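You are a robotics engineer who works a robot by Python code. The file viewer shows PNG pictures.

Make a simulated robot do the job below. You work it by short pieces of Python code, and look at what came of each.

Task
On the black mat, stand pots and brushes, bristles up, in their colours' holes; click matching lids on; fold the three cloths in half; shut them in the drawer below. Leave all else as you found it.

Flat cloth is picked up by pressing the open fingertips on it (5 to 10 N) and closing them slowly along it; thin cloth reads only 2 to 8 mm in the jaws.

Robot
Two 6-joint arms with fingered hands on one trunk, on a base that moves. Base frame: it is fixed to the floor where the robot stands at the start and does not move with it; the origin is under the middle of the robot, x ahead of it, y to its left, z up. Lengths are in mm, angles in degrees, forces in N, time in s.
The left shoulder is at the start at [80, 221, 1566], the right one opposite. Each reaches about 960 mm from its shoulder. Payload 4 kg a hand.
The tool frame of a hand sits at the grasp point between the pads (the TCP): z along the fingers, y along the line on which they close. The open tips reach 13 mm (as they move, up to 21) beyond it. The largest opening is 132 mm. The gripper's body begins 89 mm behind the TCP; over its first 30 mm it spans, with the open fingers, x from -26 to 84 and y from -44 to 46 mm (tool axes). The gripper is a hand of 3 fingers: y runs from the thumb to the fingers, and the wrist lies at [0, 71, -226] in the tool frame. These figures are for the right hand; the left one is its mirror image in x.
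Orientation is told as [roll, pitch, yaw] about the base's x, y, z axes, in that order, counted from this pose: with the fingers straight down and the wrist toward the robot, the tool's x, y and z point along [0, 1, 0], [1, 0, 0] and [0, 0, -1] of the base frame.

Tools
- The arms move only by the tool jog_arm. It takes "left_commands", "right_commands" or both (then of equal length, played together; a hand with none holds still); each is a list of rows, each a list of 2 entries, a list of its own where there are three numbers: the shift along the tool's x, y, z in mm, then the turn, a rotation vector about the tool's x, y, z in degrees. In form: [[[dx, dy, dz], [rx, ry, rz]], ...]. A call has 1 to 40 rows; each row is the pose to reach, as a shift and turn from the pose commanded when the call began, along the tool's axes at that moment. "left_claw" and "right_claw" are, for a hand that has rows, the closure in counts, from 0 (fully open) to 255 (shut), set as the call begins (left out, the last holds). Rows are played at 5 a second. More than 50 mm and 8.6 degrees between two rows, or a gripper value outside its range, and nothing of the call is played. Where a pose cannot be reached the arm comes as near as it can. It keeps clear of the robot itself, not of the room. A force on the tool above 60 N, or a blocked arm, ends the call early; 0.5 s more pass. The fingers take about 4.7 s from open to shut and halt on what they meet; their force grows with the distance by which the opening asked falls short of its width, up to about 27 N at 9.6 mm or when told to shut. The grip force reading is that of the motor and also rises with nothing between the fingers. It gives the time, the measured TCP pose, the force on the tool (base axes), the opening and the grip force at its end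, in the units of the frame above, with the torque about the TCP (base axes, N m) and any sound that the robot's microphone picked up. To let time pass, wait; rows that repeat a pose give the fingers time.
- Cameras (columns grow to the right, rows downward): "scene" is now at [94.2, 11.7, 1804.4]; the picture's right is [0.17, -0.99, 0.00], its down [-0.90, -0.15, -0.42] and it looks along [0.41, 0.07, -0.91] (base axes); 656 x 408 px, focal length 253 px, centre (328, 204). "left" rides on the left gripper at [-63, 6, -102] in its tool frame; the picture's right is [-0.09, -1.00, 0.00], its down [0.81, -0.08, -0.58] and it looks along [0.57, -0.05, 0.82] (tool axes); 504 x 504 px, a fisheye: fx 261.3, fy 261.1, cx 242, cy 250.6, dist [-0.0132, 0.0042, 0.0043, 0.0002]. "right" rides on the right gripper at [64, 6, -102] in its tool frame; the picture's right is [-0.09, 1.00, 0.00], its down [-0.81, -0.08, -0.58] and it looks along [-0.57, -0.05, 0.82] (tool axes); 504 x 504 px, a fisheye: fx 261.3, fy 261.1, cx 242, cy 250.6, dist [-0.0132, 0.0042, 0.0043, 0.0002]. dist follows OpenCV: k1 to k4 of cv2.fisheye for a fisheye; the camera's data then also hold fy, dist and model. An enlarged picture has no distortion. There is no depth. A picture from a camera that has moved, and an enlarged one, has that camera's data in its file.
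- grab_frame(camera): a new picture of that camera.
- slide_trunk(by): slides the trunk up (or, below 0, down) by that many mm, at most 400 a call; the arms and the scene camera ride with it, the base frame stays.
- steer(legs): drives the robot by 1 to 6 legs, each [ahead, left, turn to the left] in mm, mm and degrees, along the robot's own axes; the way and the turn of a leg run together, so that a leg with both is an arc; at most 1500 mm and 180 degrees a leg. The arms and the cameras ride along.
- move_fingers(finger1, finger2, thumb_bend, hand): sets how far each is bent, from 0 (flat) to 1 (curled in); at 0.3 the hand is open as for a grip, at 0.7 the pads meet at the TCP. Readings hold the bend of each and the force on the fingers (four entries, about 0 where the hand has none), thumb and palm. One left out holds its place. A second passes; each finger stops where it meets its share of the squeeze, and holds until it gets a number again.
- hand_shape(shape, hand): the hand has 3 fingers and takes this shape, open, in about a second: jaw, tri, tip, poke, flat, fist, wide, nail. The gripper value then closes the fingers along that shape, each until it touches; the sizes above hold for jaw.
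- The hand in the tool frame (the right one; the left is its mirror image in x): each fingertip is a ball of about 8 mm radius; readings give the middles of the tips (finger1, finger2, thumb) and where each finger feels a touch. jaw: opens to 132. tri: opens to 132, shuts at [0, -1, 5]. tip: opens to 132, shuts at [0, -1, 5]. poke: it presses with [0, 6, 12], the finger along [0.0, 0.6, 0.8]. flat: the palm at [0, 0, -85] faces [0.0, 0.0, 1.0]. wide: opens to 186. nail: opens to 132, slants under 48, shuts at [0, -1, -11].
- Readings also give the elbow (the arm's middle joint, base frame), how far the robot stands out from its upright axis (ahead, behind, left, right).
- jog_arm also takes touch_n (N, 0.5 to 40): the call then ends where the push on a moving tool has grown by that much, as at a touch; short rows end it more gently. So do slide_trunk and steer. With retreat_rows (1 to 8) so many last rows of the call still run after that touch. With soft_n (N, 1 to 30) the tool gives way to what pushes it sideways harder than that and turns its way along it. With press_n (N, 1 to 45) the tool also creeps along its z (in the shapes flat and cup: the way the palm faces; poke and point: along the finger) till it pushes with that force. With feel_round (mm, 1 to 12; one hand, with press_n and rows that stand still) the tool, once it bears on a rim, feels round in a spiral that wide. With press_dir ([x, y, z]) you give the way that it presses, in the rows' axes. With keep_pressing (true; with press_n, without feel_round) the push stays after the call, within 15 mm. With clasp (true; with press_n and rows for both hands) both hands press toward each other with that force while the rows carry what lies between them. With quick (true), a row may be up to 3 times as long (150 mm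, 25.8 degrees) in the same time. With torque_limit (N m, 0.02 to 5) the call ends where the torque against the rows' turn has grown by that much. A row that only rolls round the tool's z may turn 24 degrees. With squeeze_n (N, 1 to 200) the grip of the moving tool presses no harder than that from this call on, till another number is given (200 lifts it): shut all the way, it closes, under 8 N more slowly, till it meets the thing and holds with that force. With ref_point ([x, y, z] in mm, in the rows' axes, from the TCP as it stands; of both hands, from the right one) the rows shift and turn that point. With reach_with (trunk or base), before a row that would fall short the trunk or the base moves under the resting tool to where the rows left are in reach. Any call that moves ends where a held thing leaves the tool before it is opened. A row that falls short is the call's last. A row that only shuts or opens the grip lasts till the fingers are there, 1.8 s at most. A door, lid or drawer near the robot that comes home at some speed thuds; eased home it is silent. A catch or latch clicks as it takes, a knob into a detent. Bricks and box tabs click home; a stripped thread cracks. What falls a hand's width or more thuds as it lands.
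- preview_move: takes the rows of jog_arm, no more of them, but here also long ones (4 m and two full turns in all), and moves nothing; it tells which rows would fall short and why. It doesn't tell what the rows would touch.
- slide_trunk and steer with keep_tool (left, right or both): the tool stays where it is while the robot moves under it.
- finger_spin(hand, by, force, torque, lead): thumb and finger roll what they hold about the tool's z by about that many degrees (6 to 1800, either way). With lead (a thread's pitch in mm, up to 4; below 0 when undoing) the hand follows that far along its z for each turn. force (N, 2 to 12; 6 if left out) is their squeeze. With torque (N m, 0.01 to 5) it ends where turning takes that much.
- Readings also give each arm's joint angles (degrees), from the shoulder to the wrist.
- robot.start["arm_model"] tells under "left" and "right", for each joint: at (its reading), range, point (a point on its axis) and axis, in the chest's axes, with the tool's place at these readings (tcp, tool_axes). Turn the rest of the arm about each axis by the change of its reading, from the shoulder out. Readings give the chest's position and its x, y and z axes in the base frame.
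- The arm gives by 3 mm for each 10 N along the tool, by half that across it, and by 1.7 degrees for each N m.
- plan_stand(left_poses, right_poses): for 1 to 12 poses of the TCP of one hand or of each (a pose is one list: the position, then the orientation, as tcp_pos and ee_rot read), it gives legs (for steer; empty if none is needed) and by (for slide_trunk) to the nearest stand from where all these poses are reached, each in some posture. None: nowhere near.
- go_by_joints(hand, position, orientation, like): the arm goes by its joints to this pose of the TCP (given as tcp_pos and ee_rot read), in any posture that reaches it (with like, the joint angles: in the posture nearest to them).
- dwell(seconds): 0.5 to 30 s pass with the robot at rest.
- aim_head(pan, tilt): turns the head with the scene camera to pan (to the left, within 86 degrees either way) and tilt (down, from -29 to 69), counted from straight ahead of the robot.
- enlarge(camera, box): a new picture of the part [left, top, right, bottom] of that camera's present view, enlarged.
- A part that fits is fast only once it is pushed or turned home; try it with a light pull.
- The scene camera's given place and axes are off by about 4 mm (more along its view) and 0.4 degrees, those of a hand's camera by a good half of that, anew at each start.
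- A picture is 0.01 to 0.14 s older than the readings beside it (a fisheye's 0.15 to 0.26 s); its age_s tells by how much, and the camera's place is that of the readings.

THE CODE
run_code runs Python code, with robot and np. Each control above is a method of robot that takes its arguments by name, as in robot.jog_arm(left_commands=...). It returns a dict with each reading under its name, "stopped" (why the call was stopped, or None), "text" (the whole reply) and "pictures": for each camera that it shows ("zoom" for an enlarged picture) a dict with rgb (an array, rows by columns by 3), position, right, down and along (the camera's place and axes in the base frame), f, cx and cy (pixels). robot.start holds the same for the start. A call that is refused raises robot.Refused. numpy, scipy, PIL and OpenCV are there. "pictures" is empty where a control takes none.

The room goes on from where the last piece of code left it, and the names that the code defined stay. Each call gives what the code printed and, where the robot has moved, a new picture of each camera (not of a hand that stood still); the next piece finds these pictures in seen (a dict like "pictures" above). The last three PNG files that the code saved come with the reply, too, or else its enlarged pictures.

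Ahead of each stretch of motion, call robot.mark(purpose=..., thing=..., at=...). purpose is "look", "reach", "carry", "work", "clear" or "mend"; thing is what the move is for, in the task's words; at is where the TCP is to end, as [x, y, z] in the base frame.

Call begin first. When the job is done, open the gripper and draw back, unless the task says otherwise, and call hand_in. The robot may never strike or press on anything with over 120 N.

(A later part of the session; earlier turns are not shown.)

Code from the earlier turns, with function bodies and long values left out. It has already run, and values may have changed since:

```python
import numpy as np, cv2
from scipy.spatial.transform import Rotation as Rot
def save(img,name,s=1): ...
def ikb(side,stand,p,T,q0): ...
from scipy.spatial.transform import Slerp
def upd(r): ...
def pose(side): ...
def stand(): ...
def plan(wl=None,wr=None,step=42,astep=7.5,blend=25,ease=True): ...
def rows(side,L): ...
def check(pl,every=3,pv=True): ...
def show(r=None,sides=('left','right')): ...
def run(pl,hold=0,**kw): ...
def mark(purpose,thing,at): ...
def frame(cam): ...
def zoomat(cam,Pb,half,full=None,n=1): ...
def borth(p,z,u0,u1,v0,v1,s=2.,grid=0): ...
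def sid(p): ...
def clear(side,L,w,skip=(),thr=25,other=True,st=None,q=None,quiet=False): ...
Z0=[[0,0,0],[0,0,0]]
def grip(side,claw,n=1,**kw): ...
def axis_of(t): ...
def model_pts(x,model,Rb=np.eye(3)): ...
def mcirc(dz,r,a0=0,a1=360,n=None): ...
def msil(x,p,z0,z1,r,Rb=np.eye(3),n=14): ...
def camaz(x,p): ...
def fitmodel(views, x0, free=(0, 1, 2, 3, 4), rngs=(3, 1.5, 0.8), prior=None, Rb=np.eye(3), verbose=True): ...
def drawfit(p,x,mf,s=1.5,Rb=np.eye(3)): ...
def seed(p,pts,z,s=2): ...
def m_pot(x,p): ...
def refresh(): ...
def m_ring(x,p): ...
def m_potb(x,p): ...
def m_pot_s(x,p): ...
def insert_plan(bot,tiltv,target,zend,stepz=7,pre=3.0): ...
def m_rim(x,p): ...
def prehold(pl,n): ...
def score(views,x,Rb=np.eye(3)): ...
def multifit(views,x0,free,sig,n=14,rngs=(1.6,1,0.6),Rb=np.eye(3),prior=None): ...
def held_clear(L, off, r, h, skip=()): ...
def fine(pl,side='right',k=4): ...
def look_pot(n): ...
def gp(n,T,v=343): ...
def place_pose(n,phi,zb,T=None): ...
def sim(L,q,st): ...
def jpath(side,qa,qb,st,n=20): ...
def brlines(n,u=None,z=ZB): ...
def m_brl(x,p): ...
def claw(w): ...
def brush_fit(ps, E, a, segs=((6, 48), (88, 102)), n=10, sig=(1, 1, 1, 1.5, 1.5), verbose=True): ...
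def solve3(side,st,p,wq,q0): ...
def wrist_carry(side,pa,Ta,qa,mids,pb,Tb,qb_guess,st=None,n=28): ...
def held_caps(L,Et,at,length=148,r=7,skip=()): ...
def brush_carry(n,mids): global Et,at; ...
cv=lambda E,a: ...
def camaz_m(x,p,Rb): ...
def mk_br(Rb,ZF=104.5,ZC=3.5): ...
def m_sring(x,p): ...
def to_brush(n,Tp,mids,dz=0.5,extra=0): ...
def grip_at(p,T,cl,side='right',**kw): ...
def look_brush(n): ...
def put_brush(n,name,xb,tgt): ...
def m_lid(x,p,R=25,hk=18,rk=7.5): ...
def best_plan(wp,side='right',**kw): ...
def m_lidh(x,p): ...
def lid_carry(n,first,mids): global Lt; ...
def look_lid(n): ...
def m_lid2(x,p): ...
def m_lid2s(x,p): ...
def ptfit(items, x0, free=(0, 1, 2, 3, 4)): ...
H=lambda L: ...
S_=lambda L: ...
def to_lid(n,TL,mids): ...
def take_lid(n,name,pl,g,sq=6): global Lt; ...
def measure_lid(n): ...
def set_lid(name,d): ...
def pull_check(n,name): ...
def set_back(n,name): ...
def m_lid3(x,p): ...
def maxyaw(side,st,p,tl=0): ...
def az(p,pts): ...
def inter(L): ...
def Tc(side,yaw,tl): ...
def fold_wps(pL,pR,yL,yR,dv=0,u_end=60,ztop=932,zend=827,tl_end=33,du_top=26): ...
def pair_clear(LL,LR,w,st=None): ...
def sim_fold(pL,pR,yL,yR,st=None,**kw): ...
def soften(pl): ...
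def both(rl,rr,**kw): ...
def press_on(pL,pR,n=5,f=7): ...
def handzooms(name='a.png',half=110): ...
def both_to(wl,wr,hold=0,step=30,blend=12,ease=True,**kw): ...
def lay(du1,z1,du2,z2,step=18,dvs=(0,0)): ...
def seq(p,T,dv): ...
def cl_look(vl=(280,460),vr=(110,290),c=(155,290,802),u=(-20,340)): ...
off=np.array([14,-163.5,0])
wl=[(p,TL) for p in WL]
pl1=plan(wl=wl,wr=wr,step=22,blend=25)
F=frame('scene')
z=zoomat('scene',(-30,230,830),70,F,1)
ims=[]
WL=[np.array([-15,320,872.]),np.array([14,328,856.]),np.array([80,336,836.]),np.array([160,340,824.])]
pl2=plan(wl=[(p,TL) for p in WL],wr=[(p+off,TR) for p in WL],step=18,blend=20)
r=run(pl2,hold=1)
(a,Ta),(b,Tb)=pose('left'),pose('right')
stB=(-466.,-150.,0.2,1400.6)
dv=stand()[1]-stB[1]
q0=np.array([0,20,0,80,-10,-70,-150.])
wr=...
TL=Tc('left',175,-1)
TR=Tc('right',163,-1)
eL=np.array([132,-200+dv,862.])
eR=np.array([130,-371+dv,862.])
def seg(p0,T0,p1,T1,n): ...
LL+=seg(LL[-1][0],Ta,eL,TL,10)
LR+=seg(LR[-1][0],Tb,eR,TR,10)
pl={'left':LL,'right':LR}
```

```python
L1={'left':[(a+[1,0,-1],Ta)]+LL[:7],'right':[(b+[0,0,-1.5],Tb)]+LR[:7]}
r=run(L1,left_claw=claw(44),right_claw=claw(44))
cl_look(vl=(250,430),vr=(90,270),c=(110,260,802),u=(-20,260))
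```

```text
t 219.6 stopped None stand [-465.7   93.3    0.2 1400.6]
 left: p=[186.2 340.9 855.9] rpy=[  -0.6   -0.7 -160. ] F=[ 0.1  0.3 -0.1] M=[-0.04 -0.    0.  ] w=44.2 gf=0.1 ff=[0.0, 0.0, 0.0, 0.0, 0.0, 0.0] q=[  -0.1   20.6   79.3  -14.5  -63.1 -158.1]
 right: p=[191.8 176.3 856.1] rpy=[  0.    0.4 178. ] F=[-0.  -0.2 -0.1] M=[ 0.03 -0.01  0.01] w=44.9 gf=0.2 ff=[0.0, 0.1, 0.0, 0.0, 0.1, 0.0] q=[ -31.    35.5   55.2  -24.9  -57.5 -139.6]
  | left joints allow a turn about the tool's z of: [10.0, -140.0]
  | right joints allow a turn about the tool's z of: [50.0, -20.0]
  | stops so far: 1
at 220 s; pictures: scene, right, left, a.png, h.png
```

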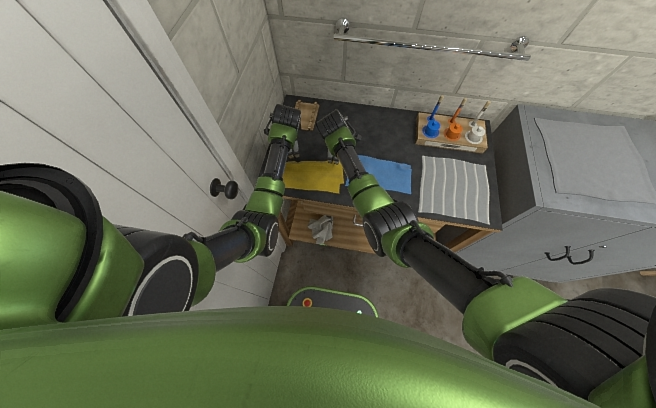

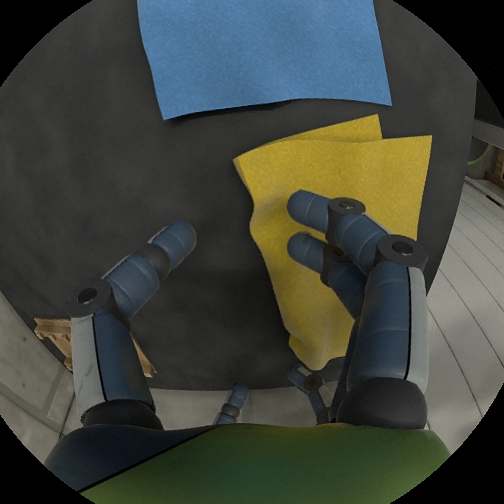

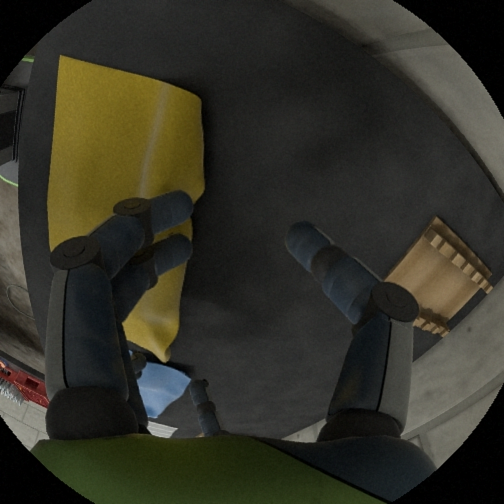

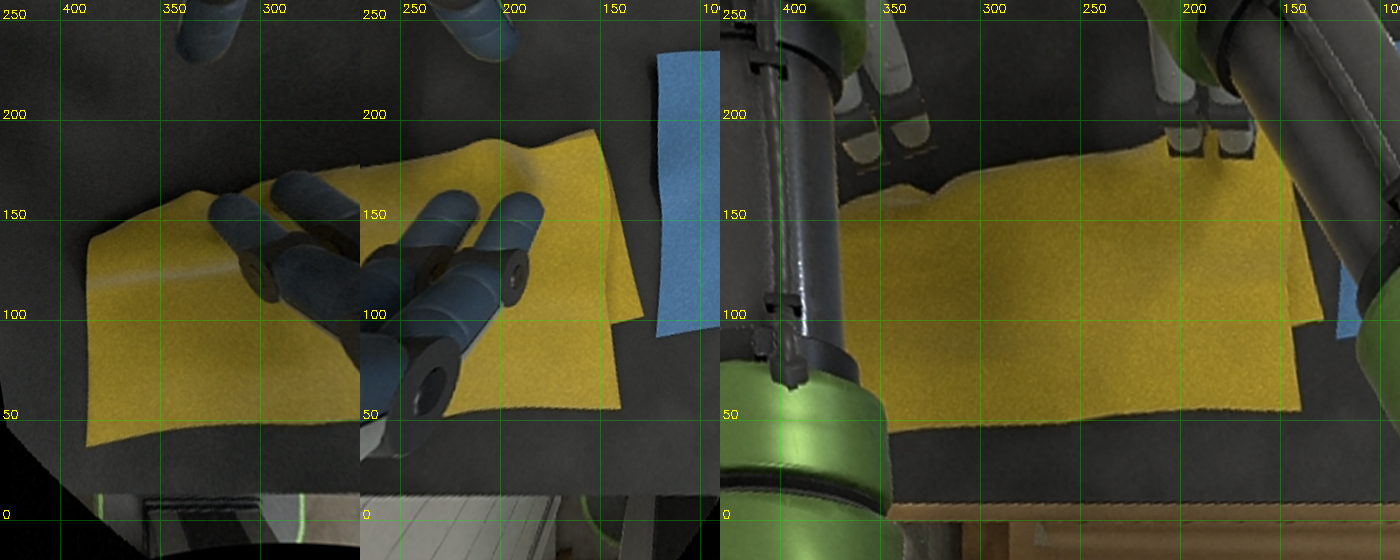

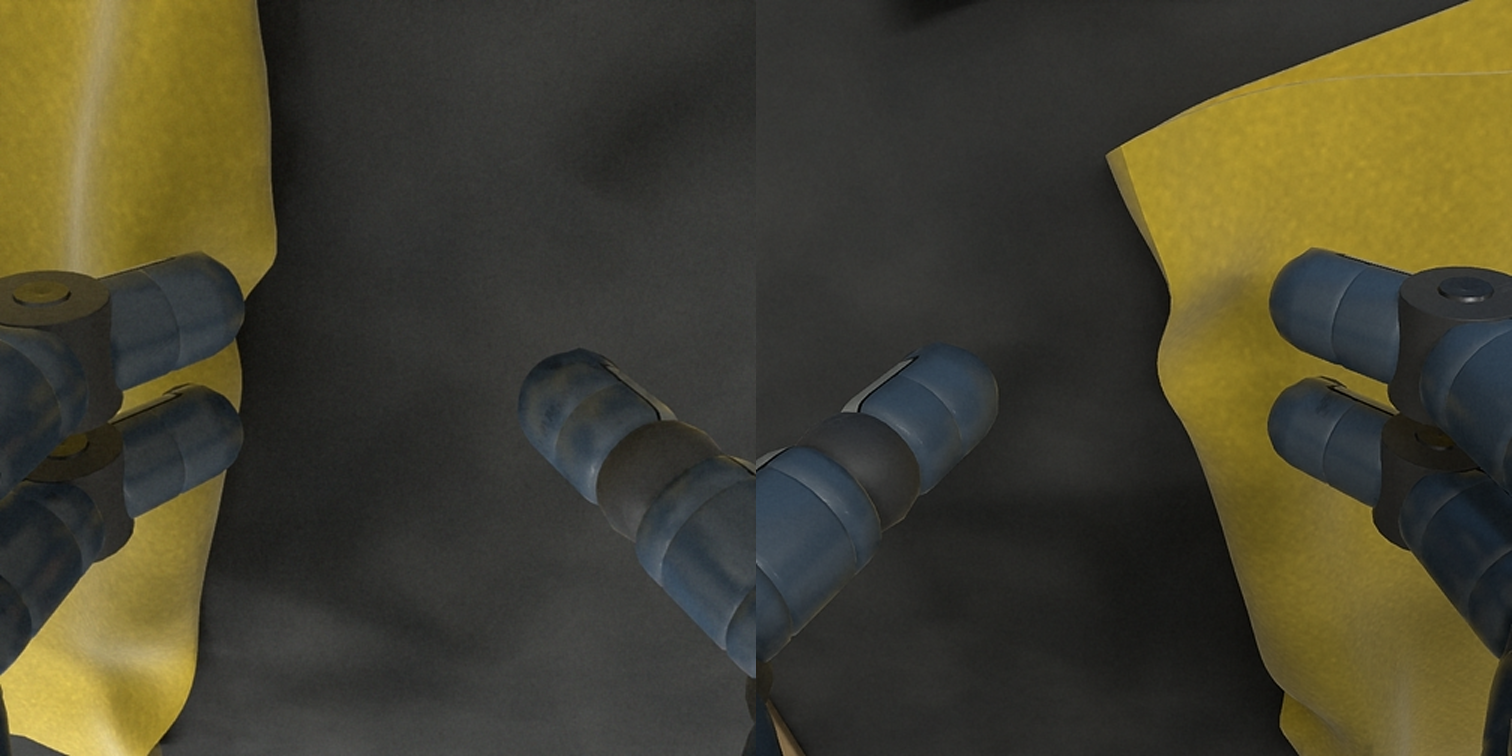

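```python
(a,Ta),(b,Tb)=pose('left'),pose('right')
dv=stand()[1]-stB[1]
TL=Tc('left',176,-1); TR=Tc('right',166,-1)
eL=np.array([138,-193+dv,858.]); eR=np.array([134,-378+dv,858.])
pl={'left':seg(a,Ta,eL,TL,10),'right':seg(b,Tb,eR,TR,10)}
check(pl,every=20)
for s in ('left','right'): clear(s,[(p-[0,dv,0],T) for p,T in pl[s][-1:]]+[(pl[s][-1][0]-[0,dv,40],pl[s][-1][1])],44,skip=('mat',),other=False,thr=50,st=stB)
mark('reach','striped cloth',np.array([136,-286,821.]))
r=run(pl)
r=upd(robot.steer(legs=[[0,-float(dv),0]])); show(r)
F=frame('scene'); z=zoomat('scene',(155,0,802),190,F,1)
save(borth(z,803,-20,340,-460,460,1.6,50),'o.png')
```

```text
left 10 rows
  0 p=[183.5 324.4 858.5] e= 0.0 dq=   2 q=[  -1.7   20.3   79.6  -14.8  -63.5 -157.3] el=[-223.2  309.2 1062.9] wr=[ 120.1  300.1 1085. ]
  9 p=[138.   50.3 858. ] e= 0.0 dq=   2 q=[ -30.4   24.3   73.6  -22.8  -65.9 -142.4] el=[-225.8  218.5 1075.1] wr=[  71.4   45.4 1084.8]
right 10 rows
  0 p=[188.6 158.7 858.7] e= 0.0 dq=   3 q=[ -29.7   33.5   58.4  -24.   -58.8 -141. ] el=[-180.8   -9.2 1109.5] wr=[ 116.7  162.  1083.9]
  9 p=[ 134.  -134.7  858. ] e= 0.0 dq=   2 q=[  -1.1   12.1   91.3  -10.8  -65.8 -163.7] el=[-272.  -125.5 1042.1] wr=[  69.3 -117.6 1084.8]
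every row is in reach
left fingertips at the last pose, as now bent (base frame): [[630.0, 284.0, 854.0], [637.0, 261.0, 854.0], [692.0, 289.0, 854.0]]
right fingertips at the last pose, as now bent (base frame): [[668.0, 88.0, 854.0], [669.0, 112.0, 854.0], [730.0, 99.0, 854.0]]
 left n=2 ikerr=0.0 qmin=[ -30.   24.   66.  -24.  -66. -142.] qmax=[ -30.   25.   74.  -23.  -60. -139.] dq=7 {}
 right n=2 ikerr=0.0 qmin=[  -1.   12.   85.  -11.  -66. -164.] qmax=[  -1.   12.   91.  -11.  -59. -162.] dq=6 {'cab': (43.2, 'cam', 1)}
t 222.9 stopped None stand [-466.3   91.4    0.2 1400.6]
 left: p=[138.4  50.6 859.3] rpy=[   0.1   -1.  -175.8] F=[0.1 0.2 0.2] M=[0.01 0.03 0.01] w=44.2 gf=0.1 ff=[0.1, 0.0, 0.0, 0.0, 0.0, 0.0] q=[ -30.3   24.1   74.6  -22.7  -66.4 -142.5]
 right: p=[ 134.2 -134.6  858.1] rpy=[  0.5  -1.1 165.9] F=[ 0.5 -0.3  0.2] M=[0.07 0.08 0.02] w=44.9 gf=0.0 ff=[0.1, 0.0, 0.0, 0.1, 0.1, 0.0] q=[  -1.4   12.1   91.7  -11.2  -66.3 -163.4]
  | left joints allow a turn about the tool's z of: [20.0, -110.0]
  | right joints allow a turn about the tool's z of: [100.0, 0.0]
  | stops so far: 1
t 225.2 stopped None stand [-464.9 -150.9    0.1 1400.6]
 left: p=[ 139.6 -190.1  859.1] rpy=[   0.    -1.  -175.7] F=[ 0.4  0.1 -0.2] M=[-0.02  0.09  0.01] w=44.2 gf=0.0 ff=[0.1, 0.1, 0.0, 0.1, 0.0, 0.1] q=[ -30.3   24.1   74.5  -22.7  -66.4 -142.5]
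 right: p=[ 135.9 -375.   858.1] rpy=[  0.5  -1.2 165.9] F=[-0.2 -0.1  0. ] M=[ 0.02 -0.01  0.  ] w=44.9 gf=0.0 ff=[0.1, 0.0, 0.1, 0.0, 0.0, 0.1] q=[  -1.4   12.1   91.7  -11.2  -66.4 -163.4]
  | stops so far: 1
at 225 s; pictures: scene, right, left, o.png
```

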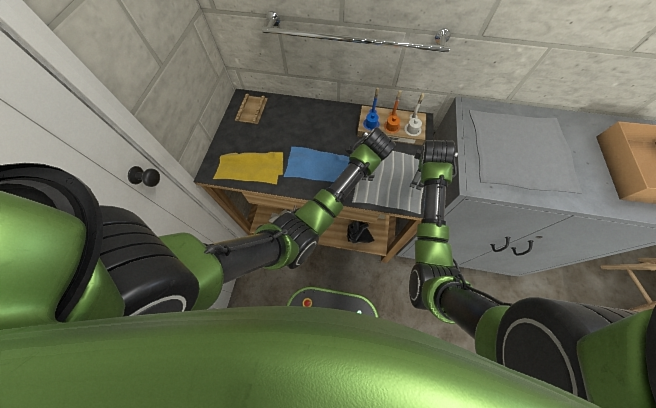

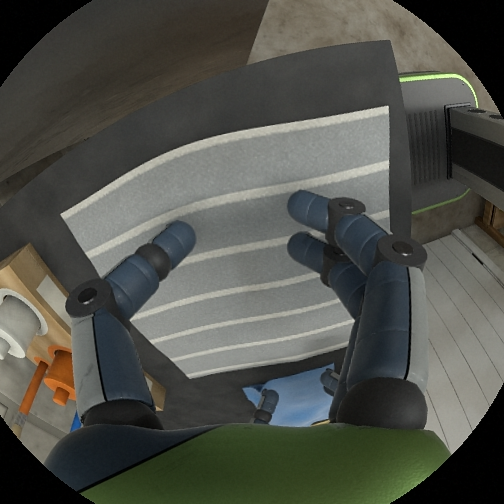

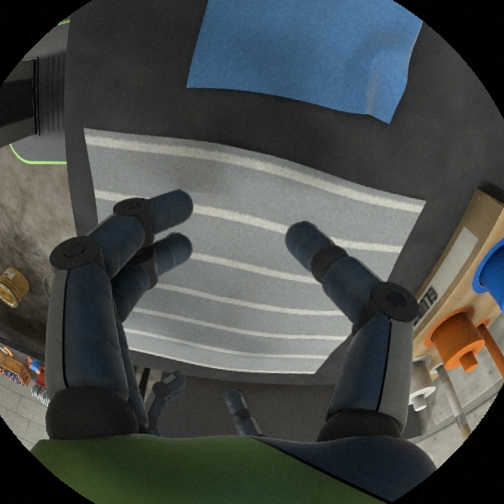

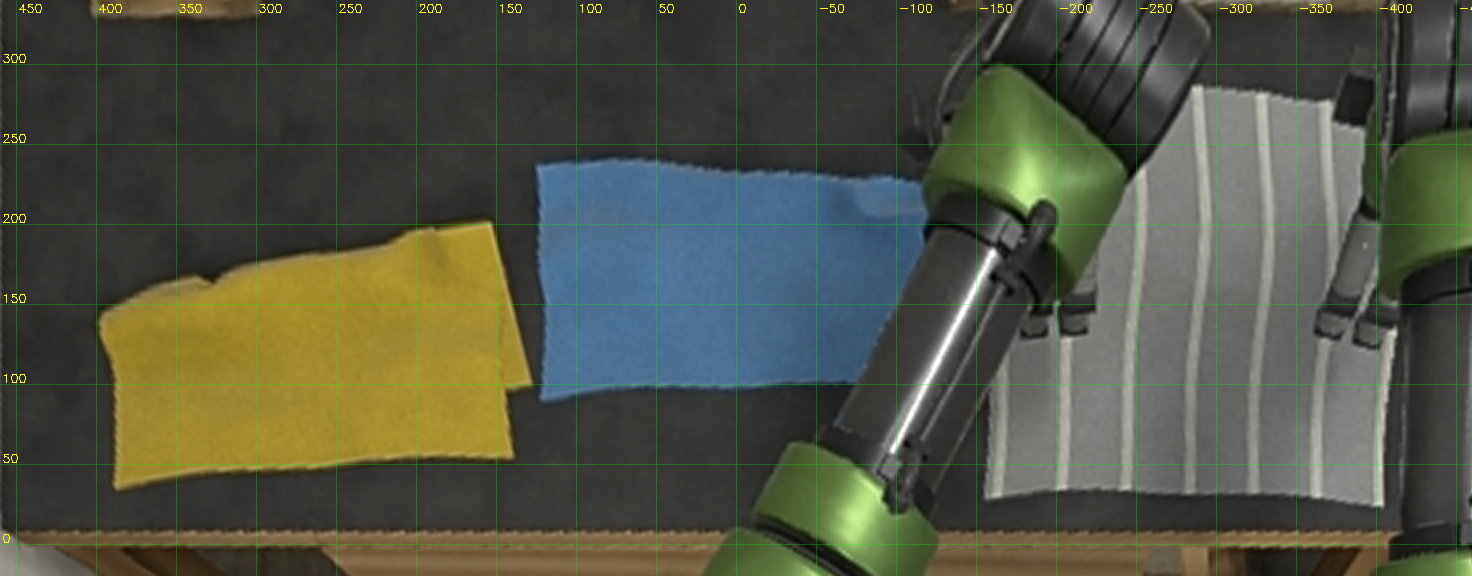

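```python
ims=[]
for s,(v0,v1) in (('left',(-290,-60)),('right',(-460,-260))):
    Fh=frame(s); ims.append(borth(Fh,803,-20,340,v0,v1,2.2,50))
save(np.hstack(ims),'a.png')
Fr=frame('right'); z2=zoomat('right',(165,-120,806),50,Fr,1)
F=frame('scene'); z=zoomat('scene',(110,330,806),32,F,1)
im=np.hstack([cv2.resize(z2['rgb'],(612,612),interpolation=cv2.INTER_CUBIC),cv2.resize(z['rgb'],None,fx=1.5,fy=1.5,interpolation=cv2.INTER_CUBIC)])
save(im,'b.png')
```

```text
at 225 s; pictures: a.png, b.png
```

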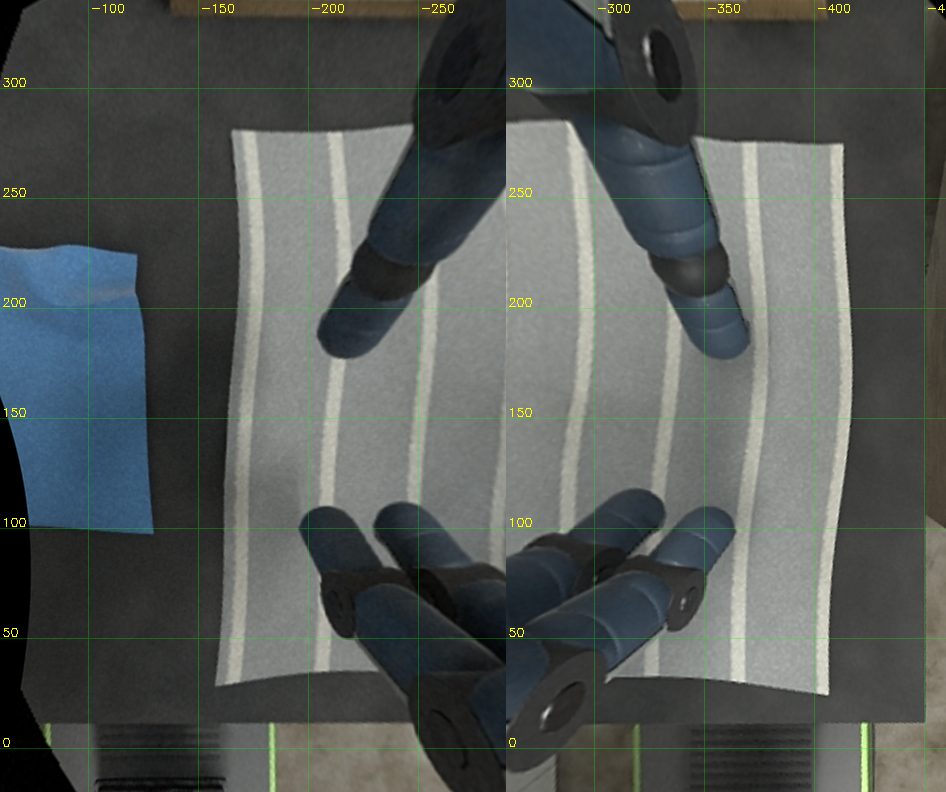

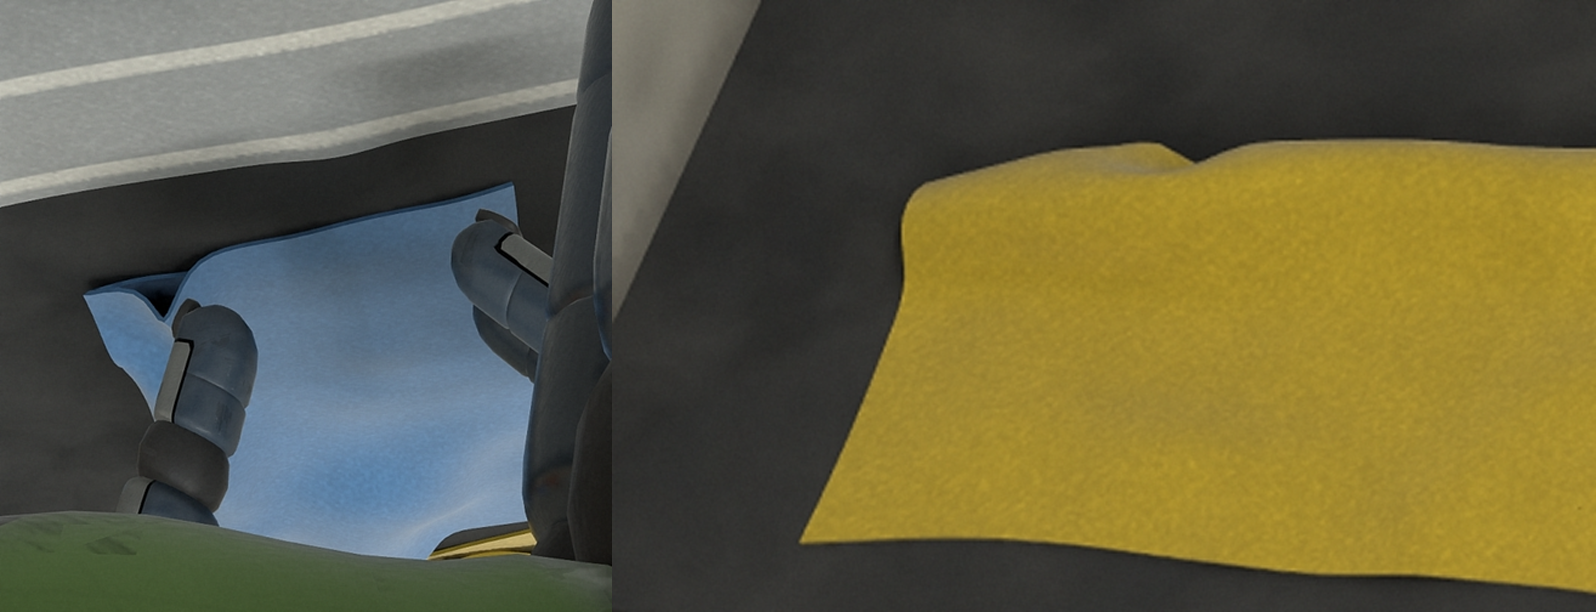

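```python
pL=np.array([136,-194,821.5]); pR=np.array([131,-383,821.5])
pl=soften(plan(wl=[(pL,TL)],wr=[(pR,TR)],step=14))
clear('right',pl['right'],44,skip=('mat',),other=False,thr=50)
r=run(pl)
mark('work','striped cloth',np.r_[((pL+pR)/2)[:2],815])
r=press_on(pL,pR); print(r['left_fingertips'],r['right_fingertips'])
```

```text
right n=5 ikerr=0.0 qmin=[  -2.   11.   86.  -11.  -65. -163.] qmax=[  -1.   12.   90.  -11.  -60. -163.] dq=2 {'cab': (40.4, 'cam', 4)}
t 226.7 stopped None stand [-465.1 -149.4    0.1 1400.6]
 left: p=[ 135.9 -192.9  821.4] rpy=[   0.1   -1.  -175.7] F=[0.  0.5 0.6] M=[-0.06  0.02  0.02] w=44.2 gf=0.1 ff=[0.0, 0.0, 0.0, 0.1, 0.1, 0.0] q=[ -30.9   24.    68.4  -24.2  -60.9 -139.2]
 right: p=[ 130.8 -381.6  821.8] rpy=[  0.3  -0.9 166. ] F=[ 0.2 -0.1  0.4] M=[0.03 0.03 0.02] w=44.9 gf=0.1 ff=[0.0, 0.1, 0.1, 0.0, 0.0, 0.0] q=[  -0.4   10.7   87.5  -11.   -60.3 -163.2]
  | left joints allow a turn about the tool's z of: [20.0, -90.0]
  | right joints allow a turn about the tool's z of: [110.0, 0.0]
  | stops so far: 1
t 228.3 stopped None stand [-467.4 -149.     0.1 1400.7]
 left: p=[ 136.  -194.2  814.5] rpy=[   0.1   -0.7 -176.1] F=[0.  1.1 6.5] M=[-0.01 -0.08  0.08] w=44.6 gf=0.1 ff=[0.0, 0.0, 0.0, 0.0, 0.0, 0.0] q=[ -31.    24.3   66.5  -24.7  -59.2 -138.6]
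 right: p=[ 131.4 -383.6  815.2] rpy=[  0.4  -0.6 166. ] F=[-1.1 -1.3  8.8] M=[0.03 0.03 0.03] w=43.6 gf=0.0 ff=[0.1, 0.0, 0.1, 0.0, 2.4, 0.1] q=[  -0.1   10.8   85.9  -11.   -58.7 -163.2]
  | right_touch: [-, -, [-2.7, -32.5, 13.7]]
  | left joints allow a turn about the tool's z of: [20.0, -80.0]
  | right joints allow a turn about the tool's z of: [120.0, 0.0]
  | stops so far: 1
[[-11.6, 30.4, 4.6], [12.0, 29.6, 5.7], [0.0, -31.2, 3.9]] [[12.2, 29.4, 5.6], [-12.5, 30.6, 4.7], [0.4, -30.0, 3.4]]
at 228 s; pictures: scene, right, left
```

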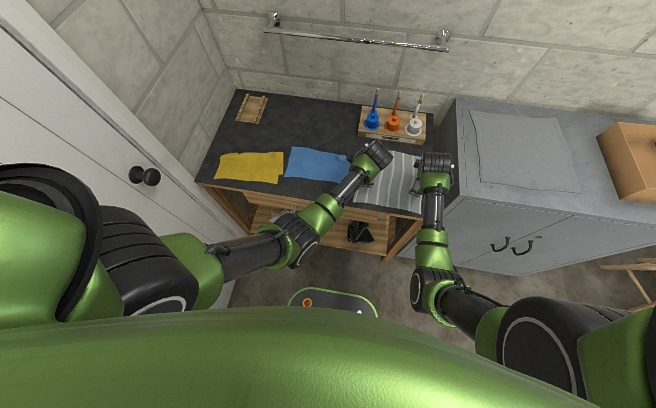

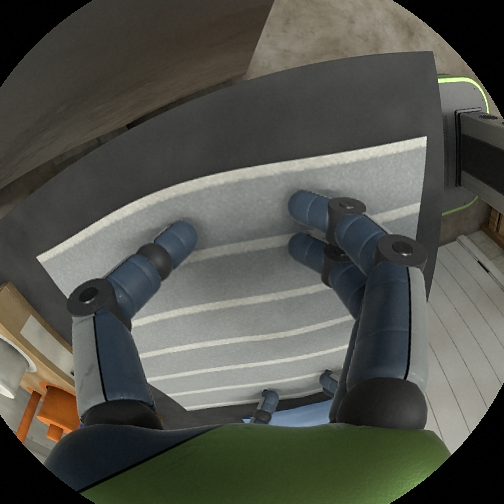

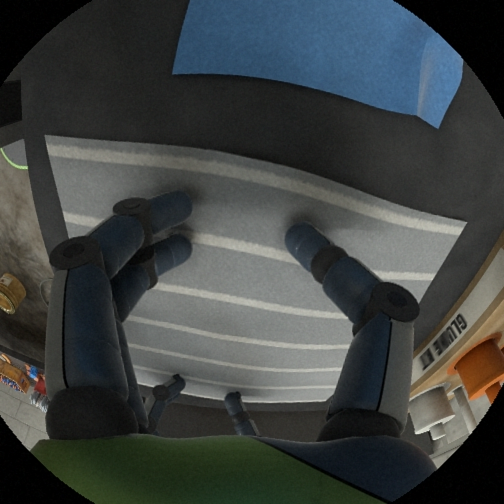

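```python
r=both([Z0]*10,[[[0,0,0],[-0.3,0,0]]]*10,press_n=7,left_claw=255,right_claw=255); print(r['left_fingertips'],r['right_fingertips'])
cl_look(vl=(-280,-110),vr=(-460,-290),c=(155,-286,802))
```

```text
t 231.0 stopped None stand [-466.4 -149.     0.1 1400.8]
 left: p=[ 135.9 -194.   813.7] rpy=[   0.1   -0.9 -176.2] F=[0.4 0.9 3.8] M=[-0.04 -0.    0.01] w=9.2 gf=0.1 ff=[0.0, 0.0, 0.0, 0.0, 0.0, 0.0] q=[ -30.9   24.3   66.5  -24.4  -59.3 -138.9]
 right: p=[ 133.8 -383.9  816.7] rpy=[  0.   -0.5 166. ] F=[ 5.  -1.6  7.6] M=[-0.01 -0.16  0.01] w=1.3 gf=13.6 ff=[0.0, 0.0, 0.1, 0.0, 8.9, 0.0] q=[   0.1   11.    86.   -10.6  -58.7 -163.4]
  | right_touch: [-, -, [-0.9, -7.8, 15.4]]
  | left joints allow a turn about the tool's z of: [20.0, -80.0]
  | right joints allow a turn about the tool's z of: [120.0, 0.0]
  | stops so far: 1
[[-11.8, 10.9, 4.5], [12.2, 2.5, 3.8], [0.6, -14.7, 3.2]] [[12.8, 29.3, 6.6], [-11.8, 1.3, 6.5], [-0.2, -8.6, 5.9]]
at 231 s; pictures: scene, right, left, a.png, h.png
```

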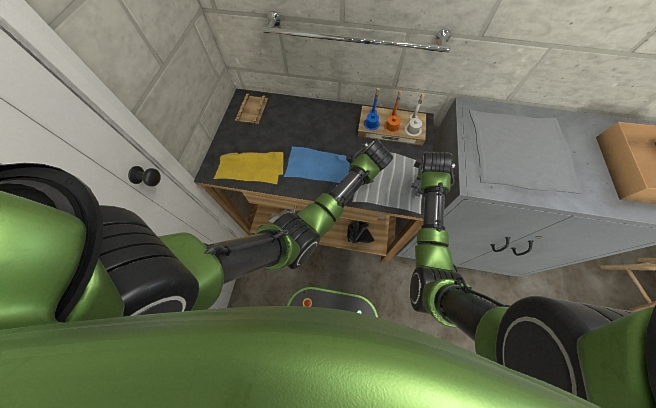

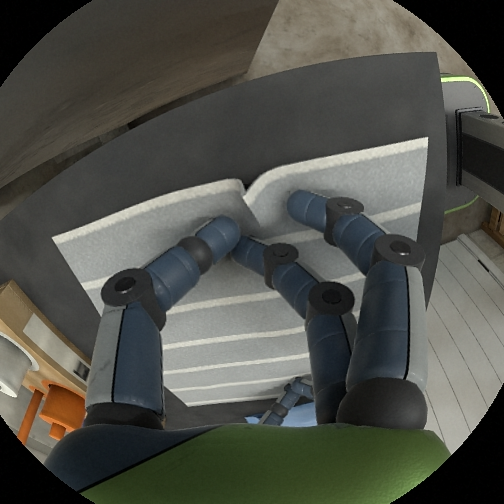

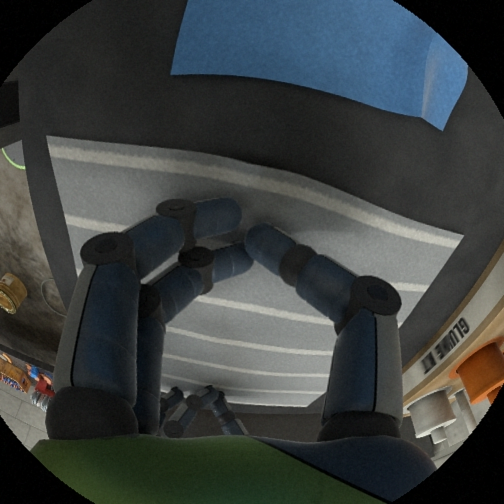

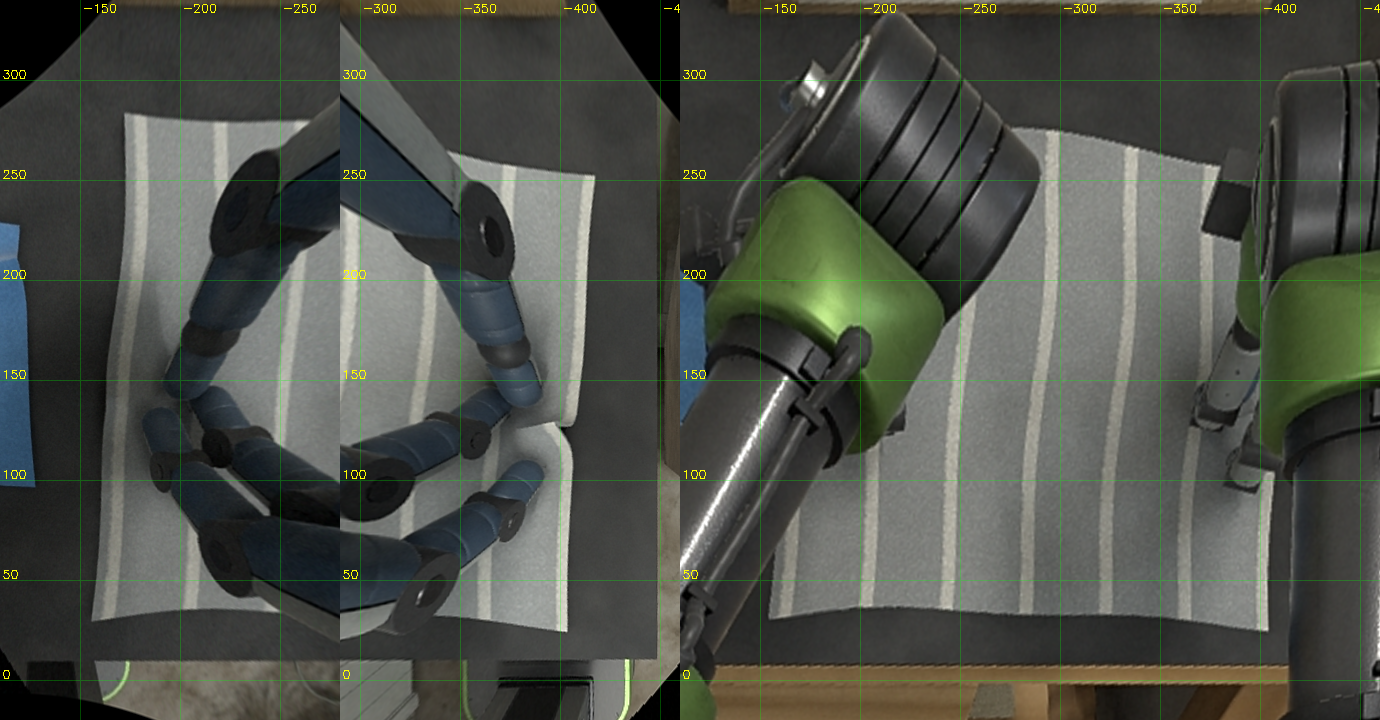

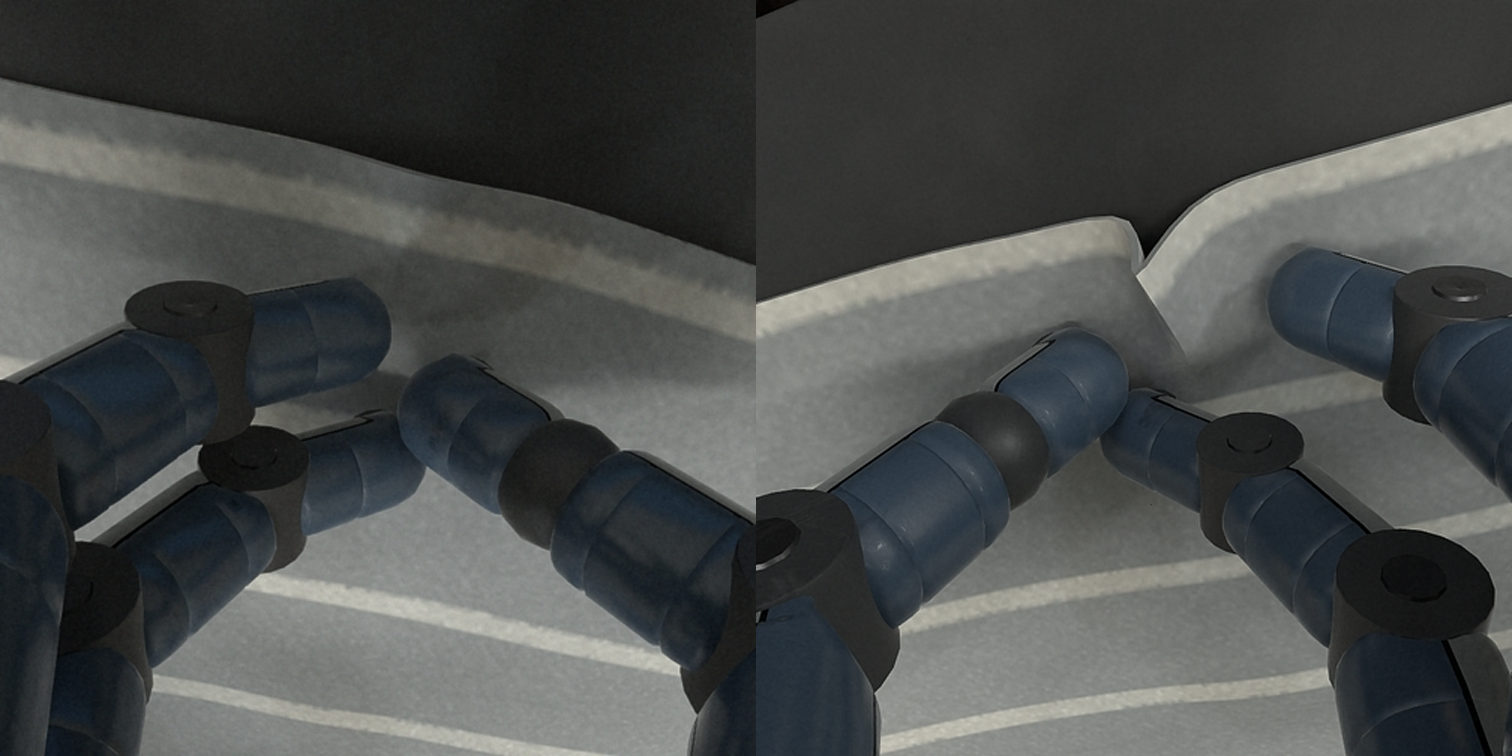

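```python
mark('mend','striped cloth',np.r_[pR[:2],815])
r=upd(robot.jog_arm(right_commands=[Z0]*8,right_claw=255,press_n=4)); show(r); print(r['left_fingertips'],r['right_fingertips'])
cl_look(vl=(-280,-110),vr=(-460,-290),c=(155,-286,802))
```

```text
t 232.8 stopped stopped in row 7 (left hand): the held thing left the tool; the commanded pose is now the measured one stand [-465.7 -149.4    0.1 1400.6]
 left: p=[ 135.7 -194.1  812.4] rpy=[   0.1   -1.1 -176.2] F=[-1.3  0.2  3.2] M=[-0.03  0.1   0.01] w=0.0 gf=27.4 ff=[0.0, 0.1, 0.0, 0.1, 0.0, 0.0] q=[ -30.9   24.3   66.4  -24.3  -59.3 -139. ]
 right: p=[ 131.7 -383.5  814.1] rpy=[  0.1  -1.3 166. ] F=[0.2 0.1 0.8] M=[0.06 0.03 0.02] w=0.3 gf=26.5 ff=[0.0, 0.0, 0.0, 0.1, 0.0, 0.0] q=[   0.1   11.1   85.7  -10.4  -59.3 -163.5]
  | right joints allow a turn about the tool's z of: [120.0, 0.0]
  | stops so far: 1
  | stopped in row 7 (left hand): the held thing left the tool; the commanded pose is now the measured one
[[-12.1, -2.0, 2.2], [11.6, -4.6, 2.6], [0.2, -4.0, 1.0]] [[11.8, 15.5, 2.7], [-12.3, -1.7, 3.7], [-0.6, 1.9, -0.5]]
at 233 s; pictures: scene, left, a.png, h.png
```

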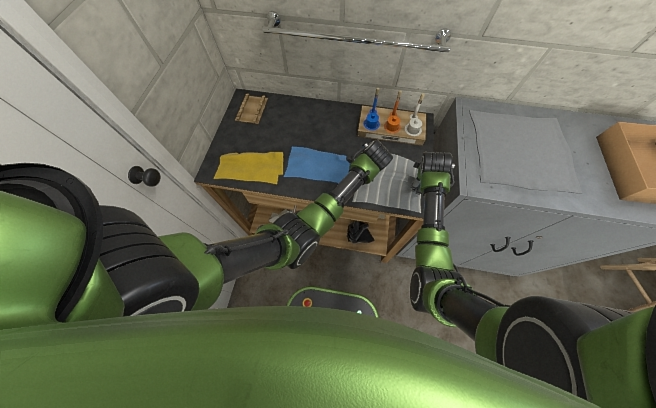

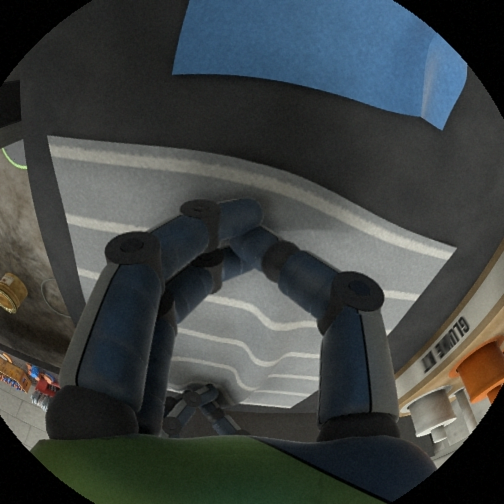

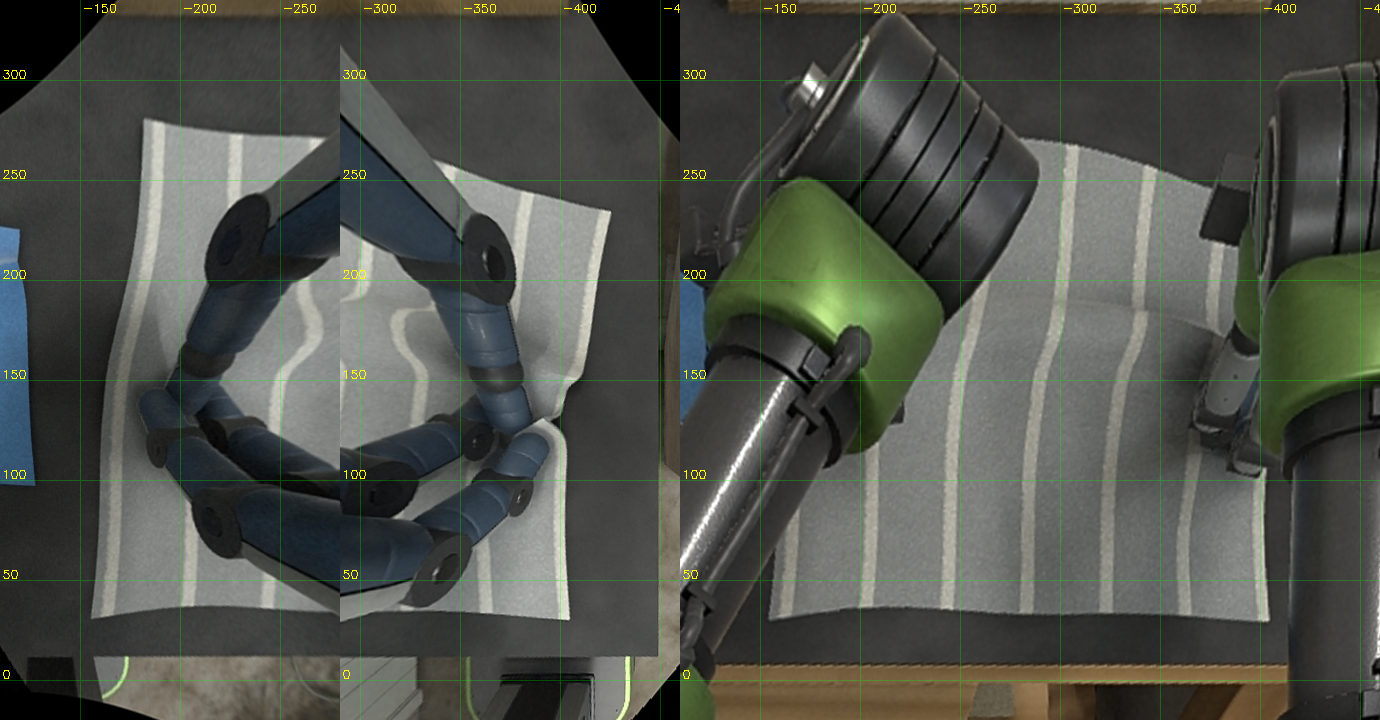

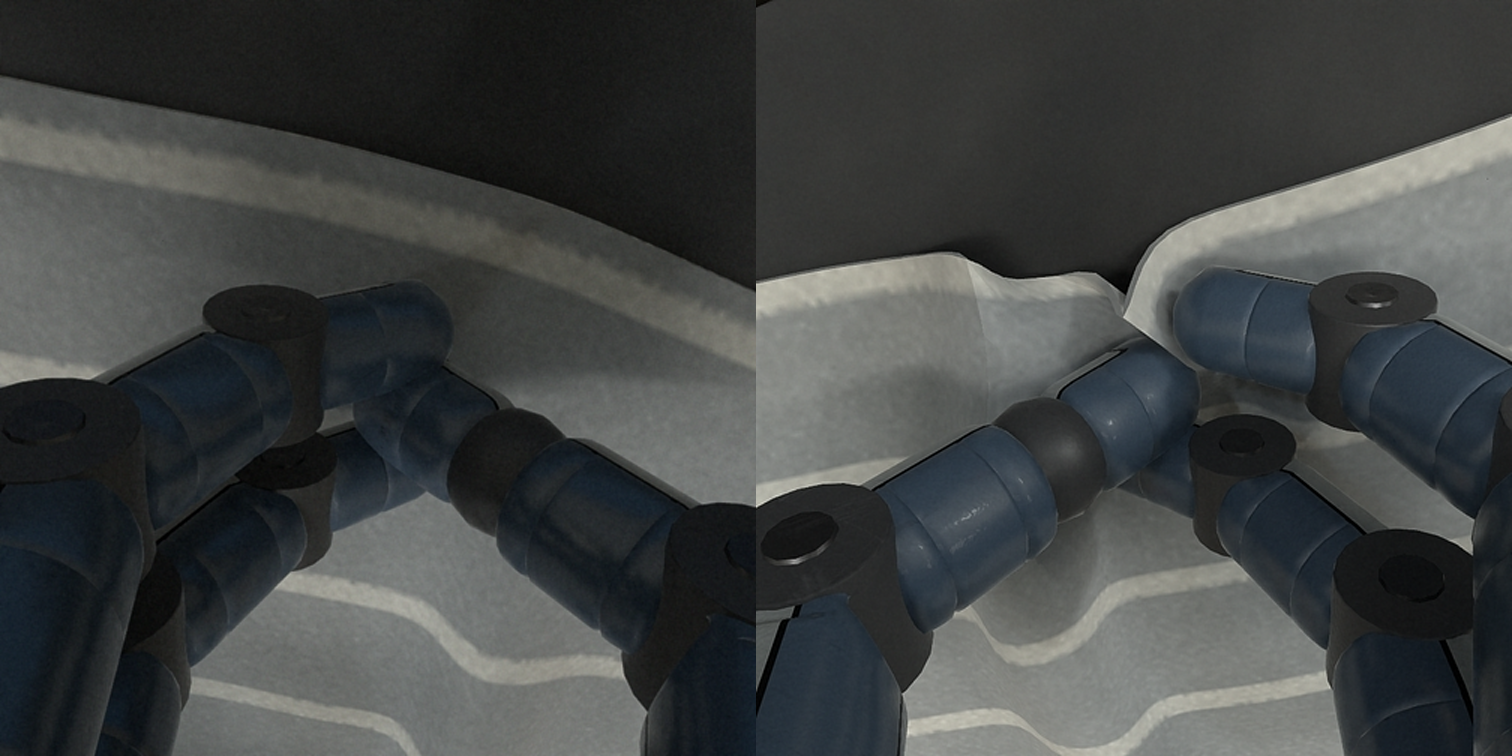

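```python
def hop(side,p,T,w,n=6):
    b,Tb=pose(side); sl=Slerp([0,1],Rot.from_matrix([Tb,T])); dz=p[2]-b[2]
    ts=np.linspace(0,1,n+1)[1:]
    L=[(b+[0,0,7],Tb)]+[(b+(p-b)*t*np.array([1,1,0])+[0,0,dz+4*np.sin(np.pi*min(t+0.1,1))],sl(t).as_matrix()) for t in ts]
    r=upd(robot.jog_arm(**{side+'_commands':rows(side,L),side+'_claw':claw(w)})); show(r,(side,)); return r
def press1(side,p,T,f=7,n=5):
    p0,T0=pose(side)
    r=upd(robot.jog_arm(**{side+'_commands':rows(side,[(np.r_[p[:2],p0[2]],T)])*n},press_n=f)); show(r,(side,)); print(r[side+'_fingertips']); return r
TL=Tc('left',171,-1.1); pL=np.array([136,-201,820.5])
r=hop('left',pL,TL,52,8)
r=press1('left',pL,TL,8)
cl_look(vl=(-280,-110),vr=(-460,-290),c=(155,-286,802))
```

```text
t 235.2 stopped None stand [-465.4 -149.4    0.1 1400.6]
 left: p=[ 136.6 -201.7  820.2] rpy=[  -0.1   -0.8 -170.9] F=[0.2 0.7 0.3] M=[-0.09  0.04  0.  ] w=51.8 gf=0.0 ff=[0.0, 0.0, 0.1, 0.0, 0.1, 0.0] q=[ -32.2   25.6   65.6  -27.9  -62.5 -132.4]
  | left joints allow a turn about the tool's z of: [30.0, -70.0]
  | stops so far: 1
t 236.3 stopped None stand [-466.5 -149.3    0.1 1400.8]
 left: p=[ 136.3 -200.5  814.1] rpy=[  -0.1   -1.  -171. ] F=[-0.4  0.9  8.2] M=[ 0.01 -0.11  0.03] w=51.8 gf=0.1 ff=[0.0, 0.0, 0.0, 0.0, 6.1, 0.1] q=[ -32.    25.8   64.2  -27.9  -61.5 -132.1]
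  | left_touch: [-, -, [-0.8, -36.7, 14.1]]
  | left joints allow a turn about the tool's z of: [30.0, -70.0]
  | stops so far: 1
[[-12.4, 33.6, 5.0], [12.2, 33.9, 5.7], [-0.1, -33.9, 3.7]]
at 236 s; pictures: scene, left, a.png, h.png
```

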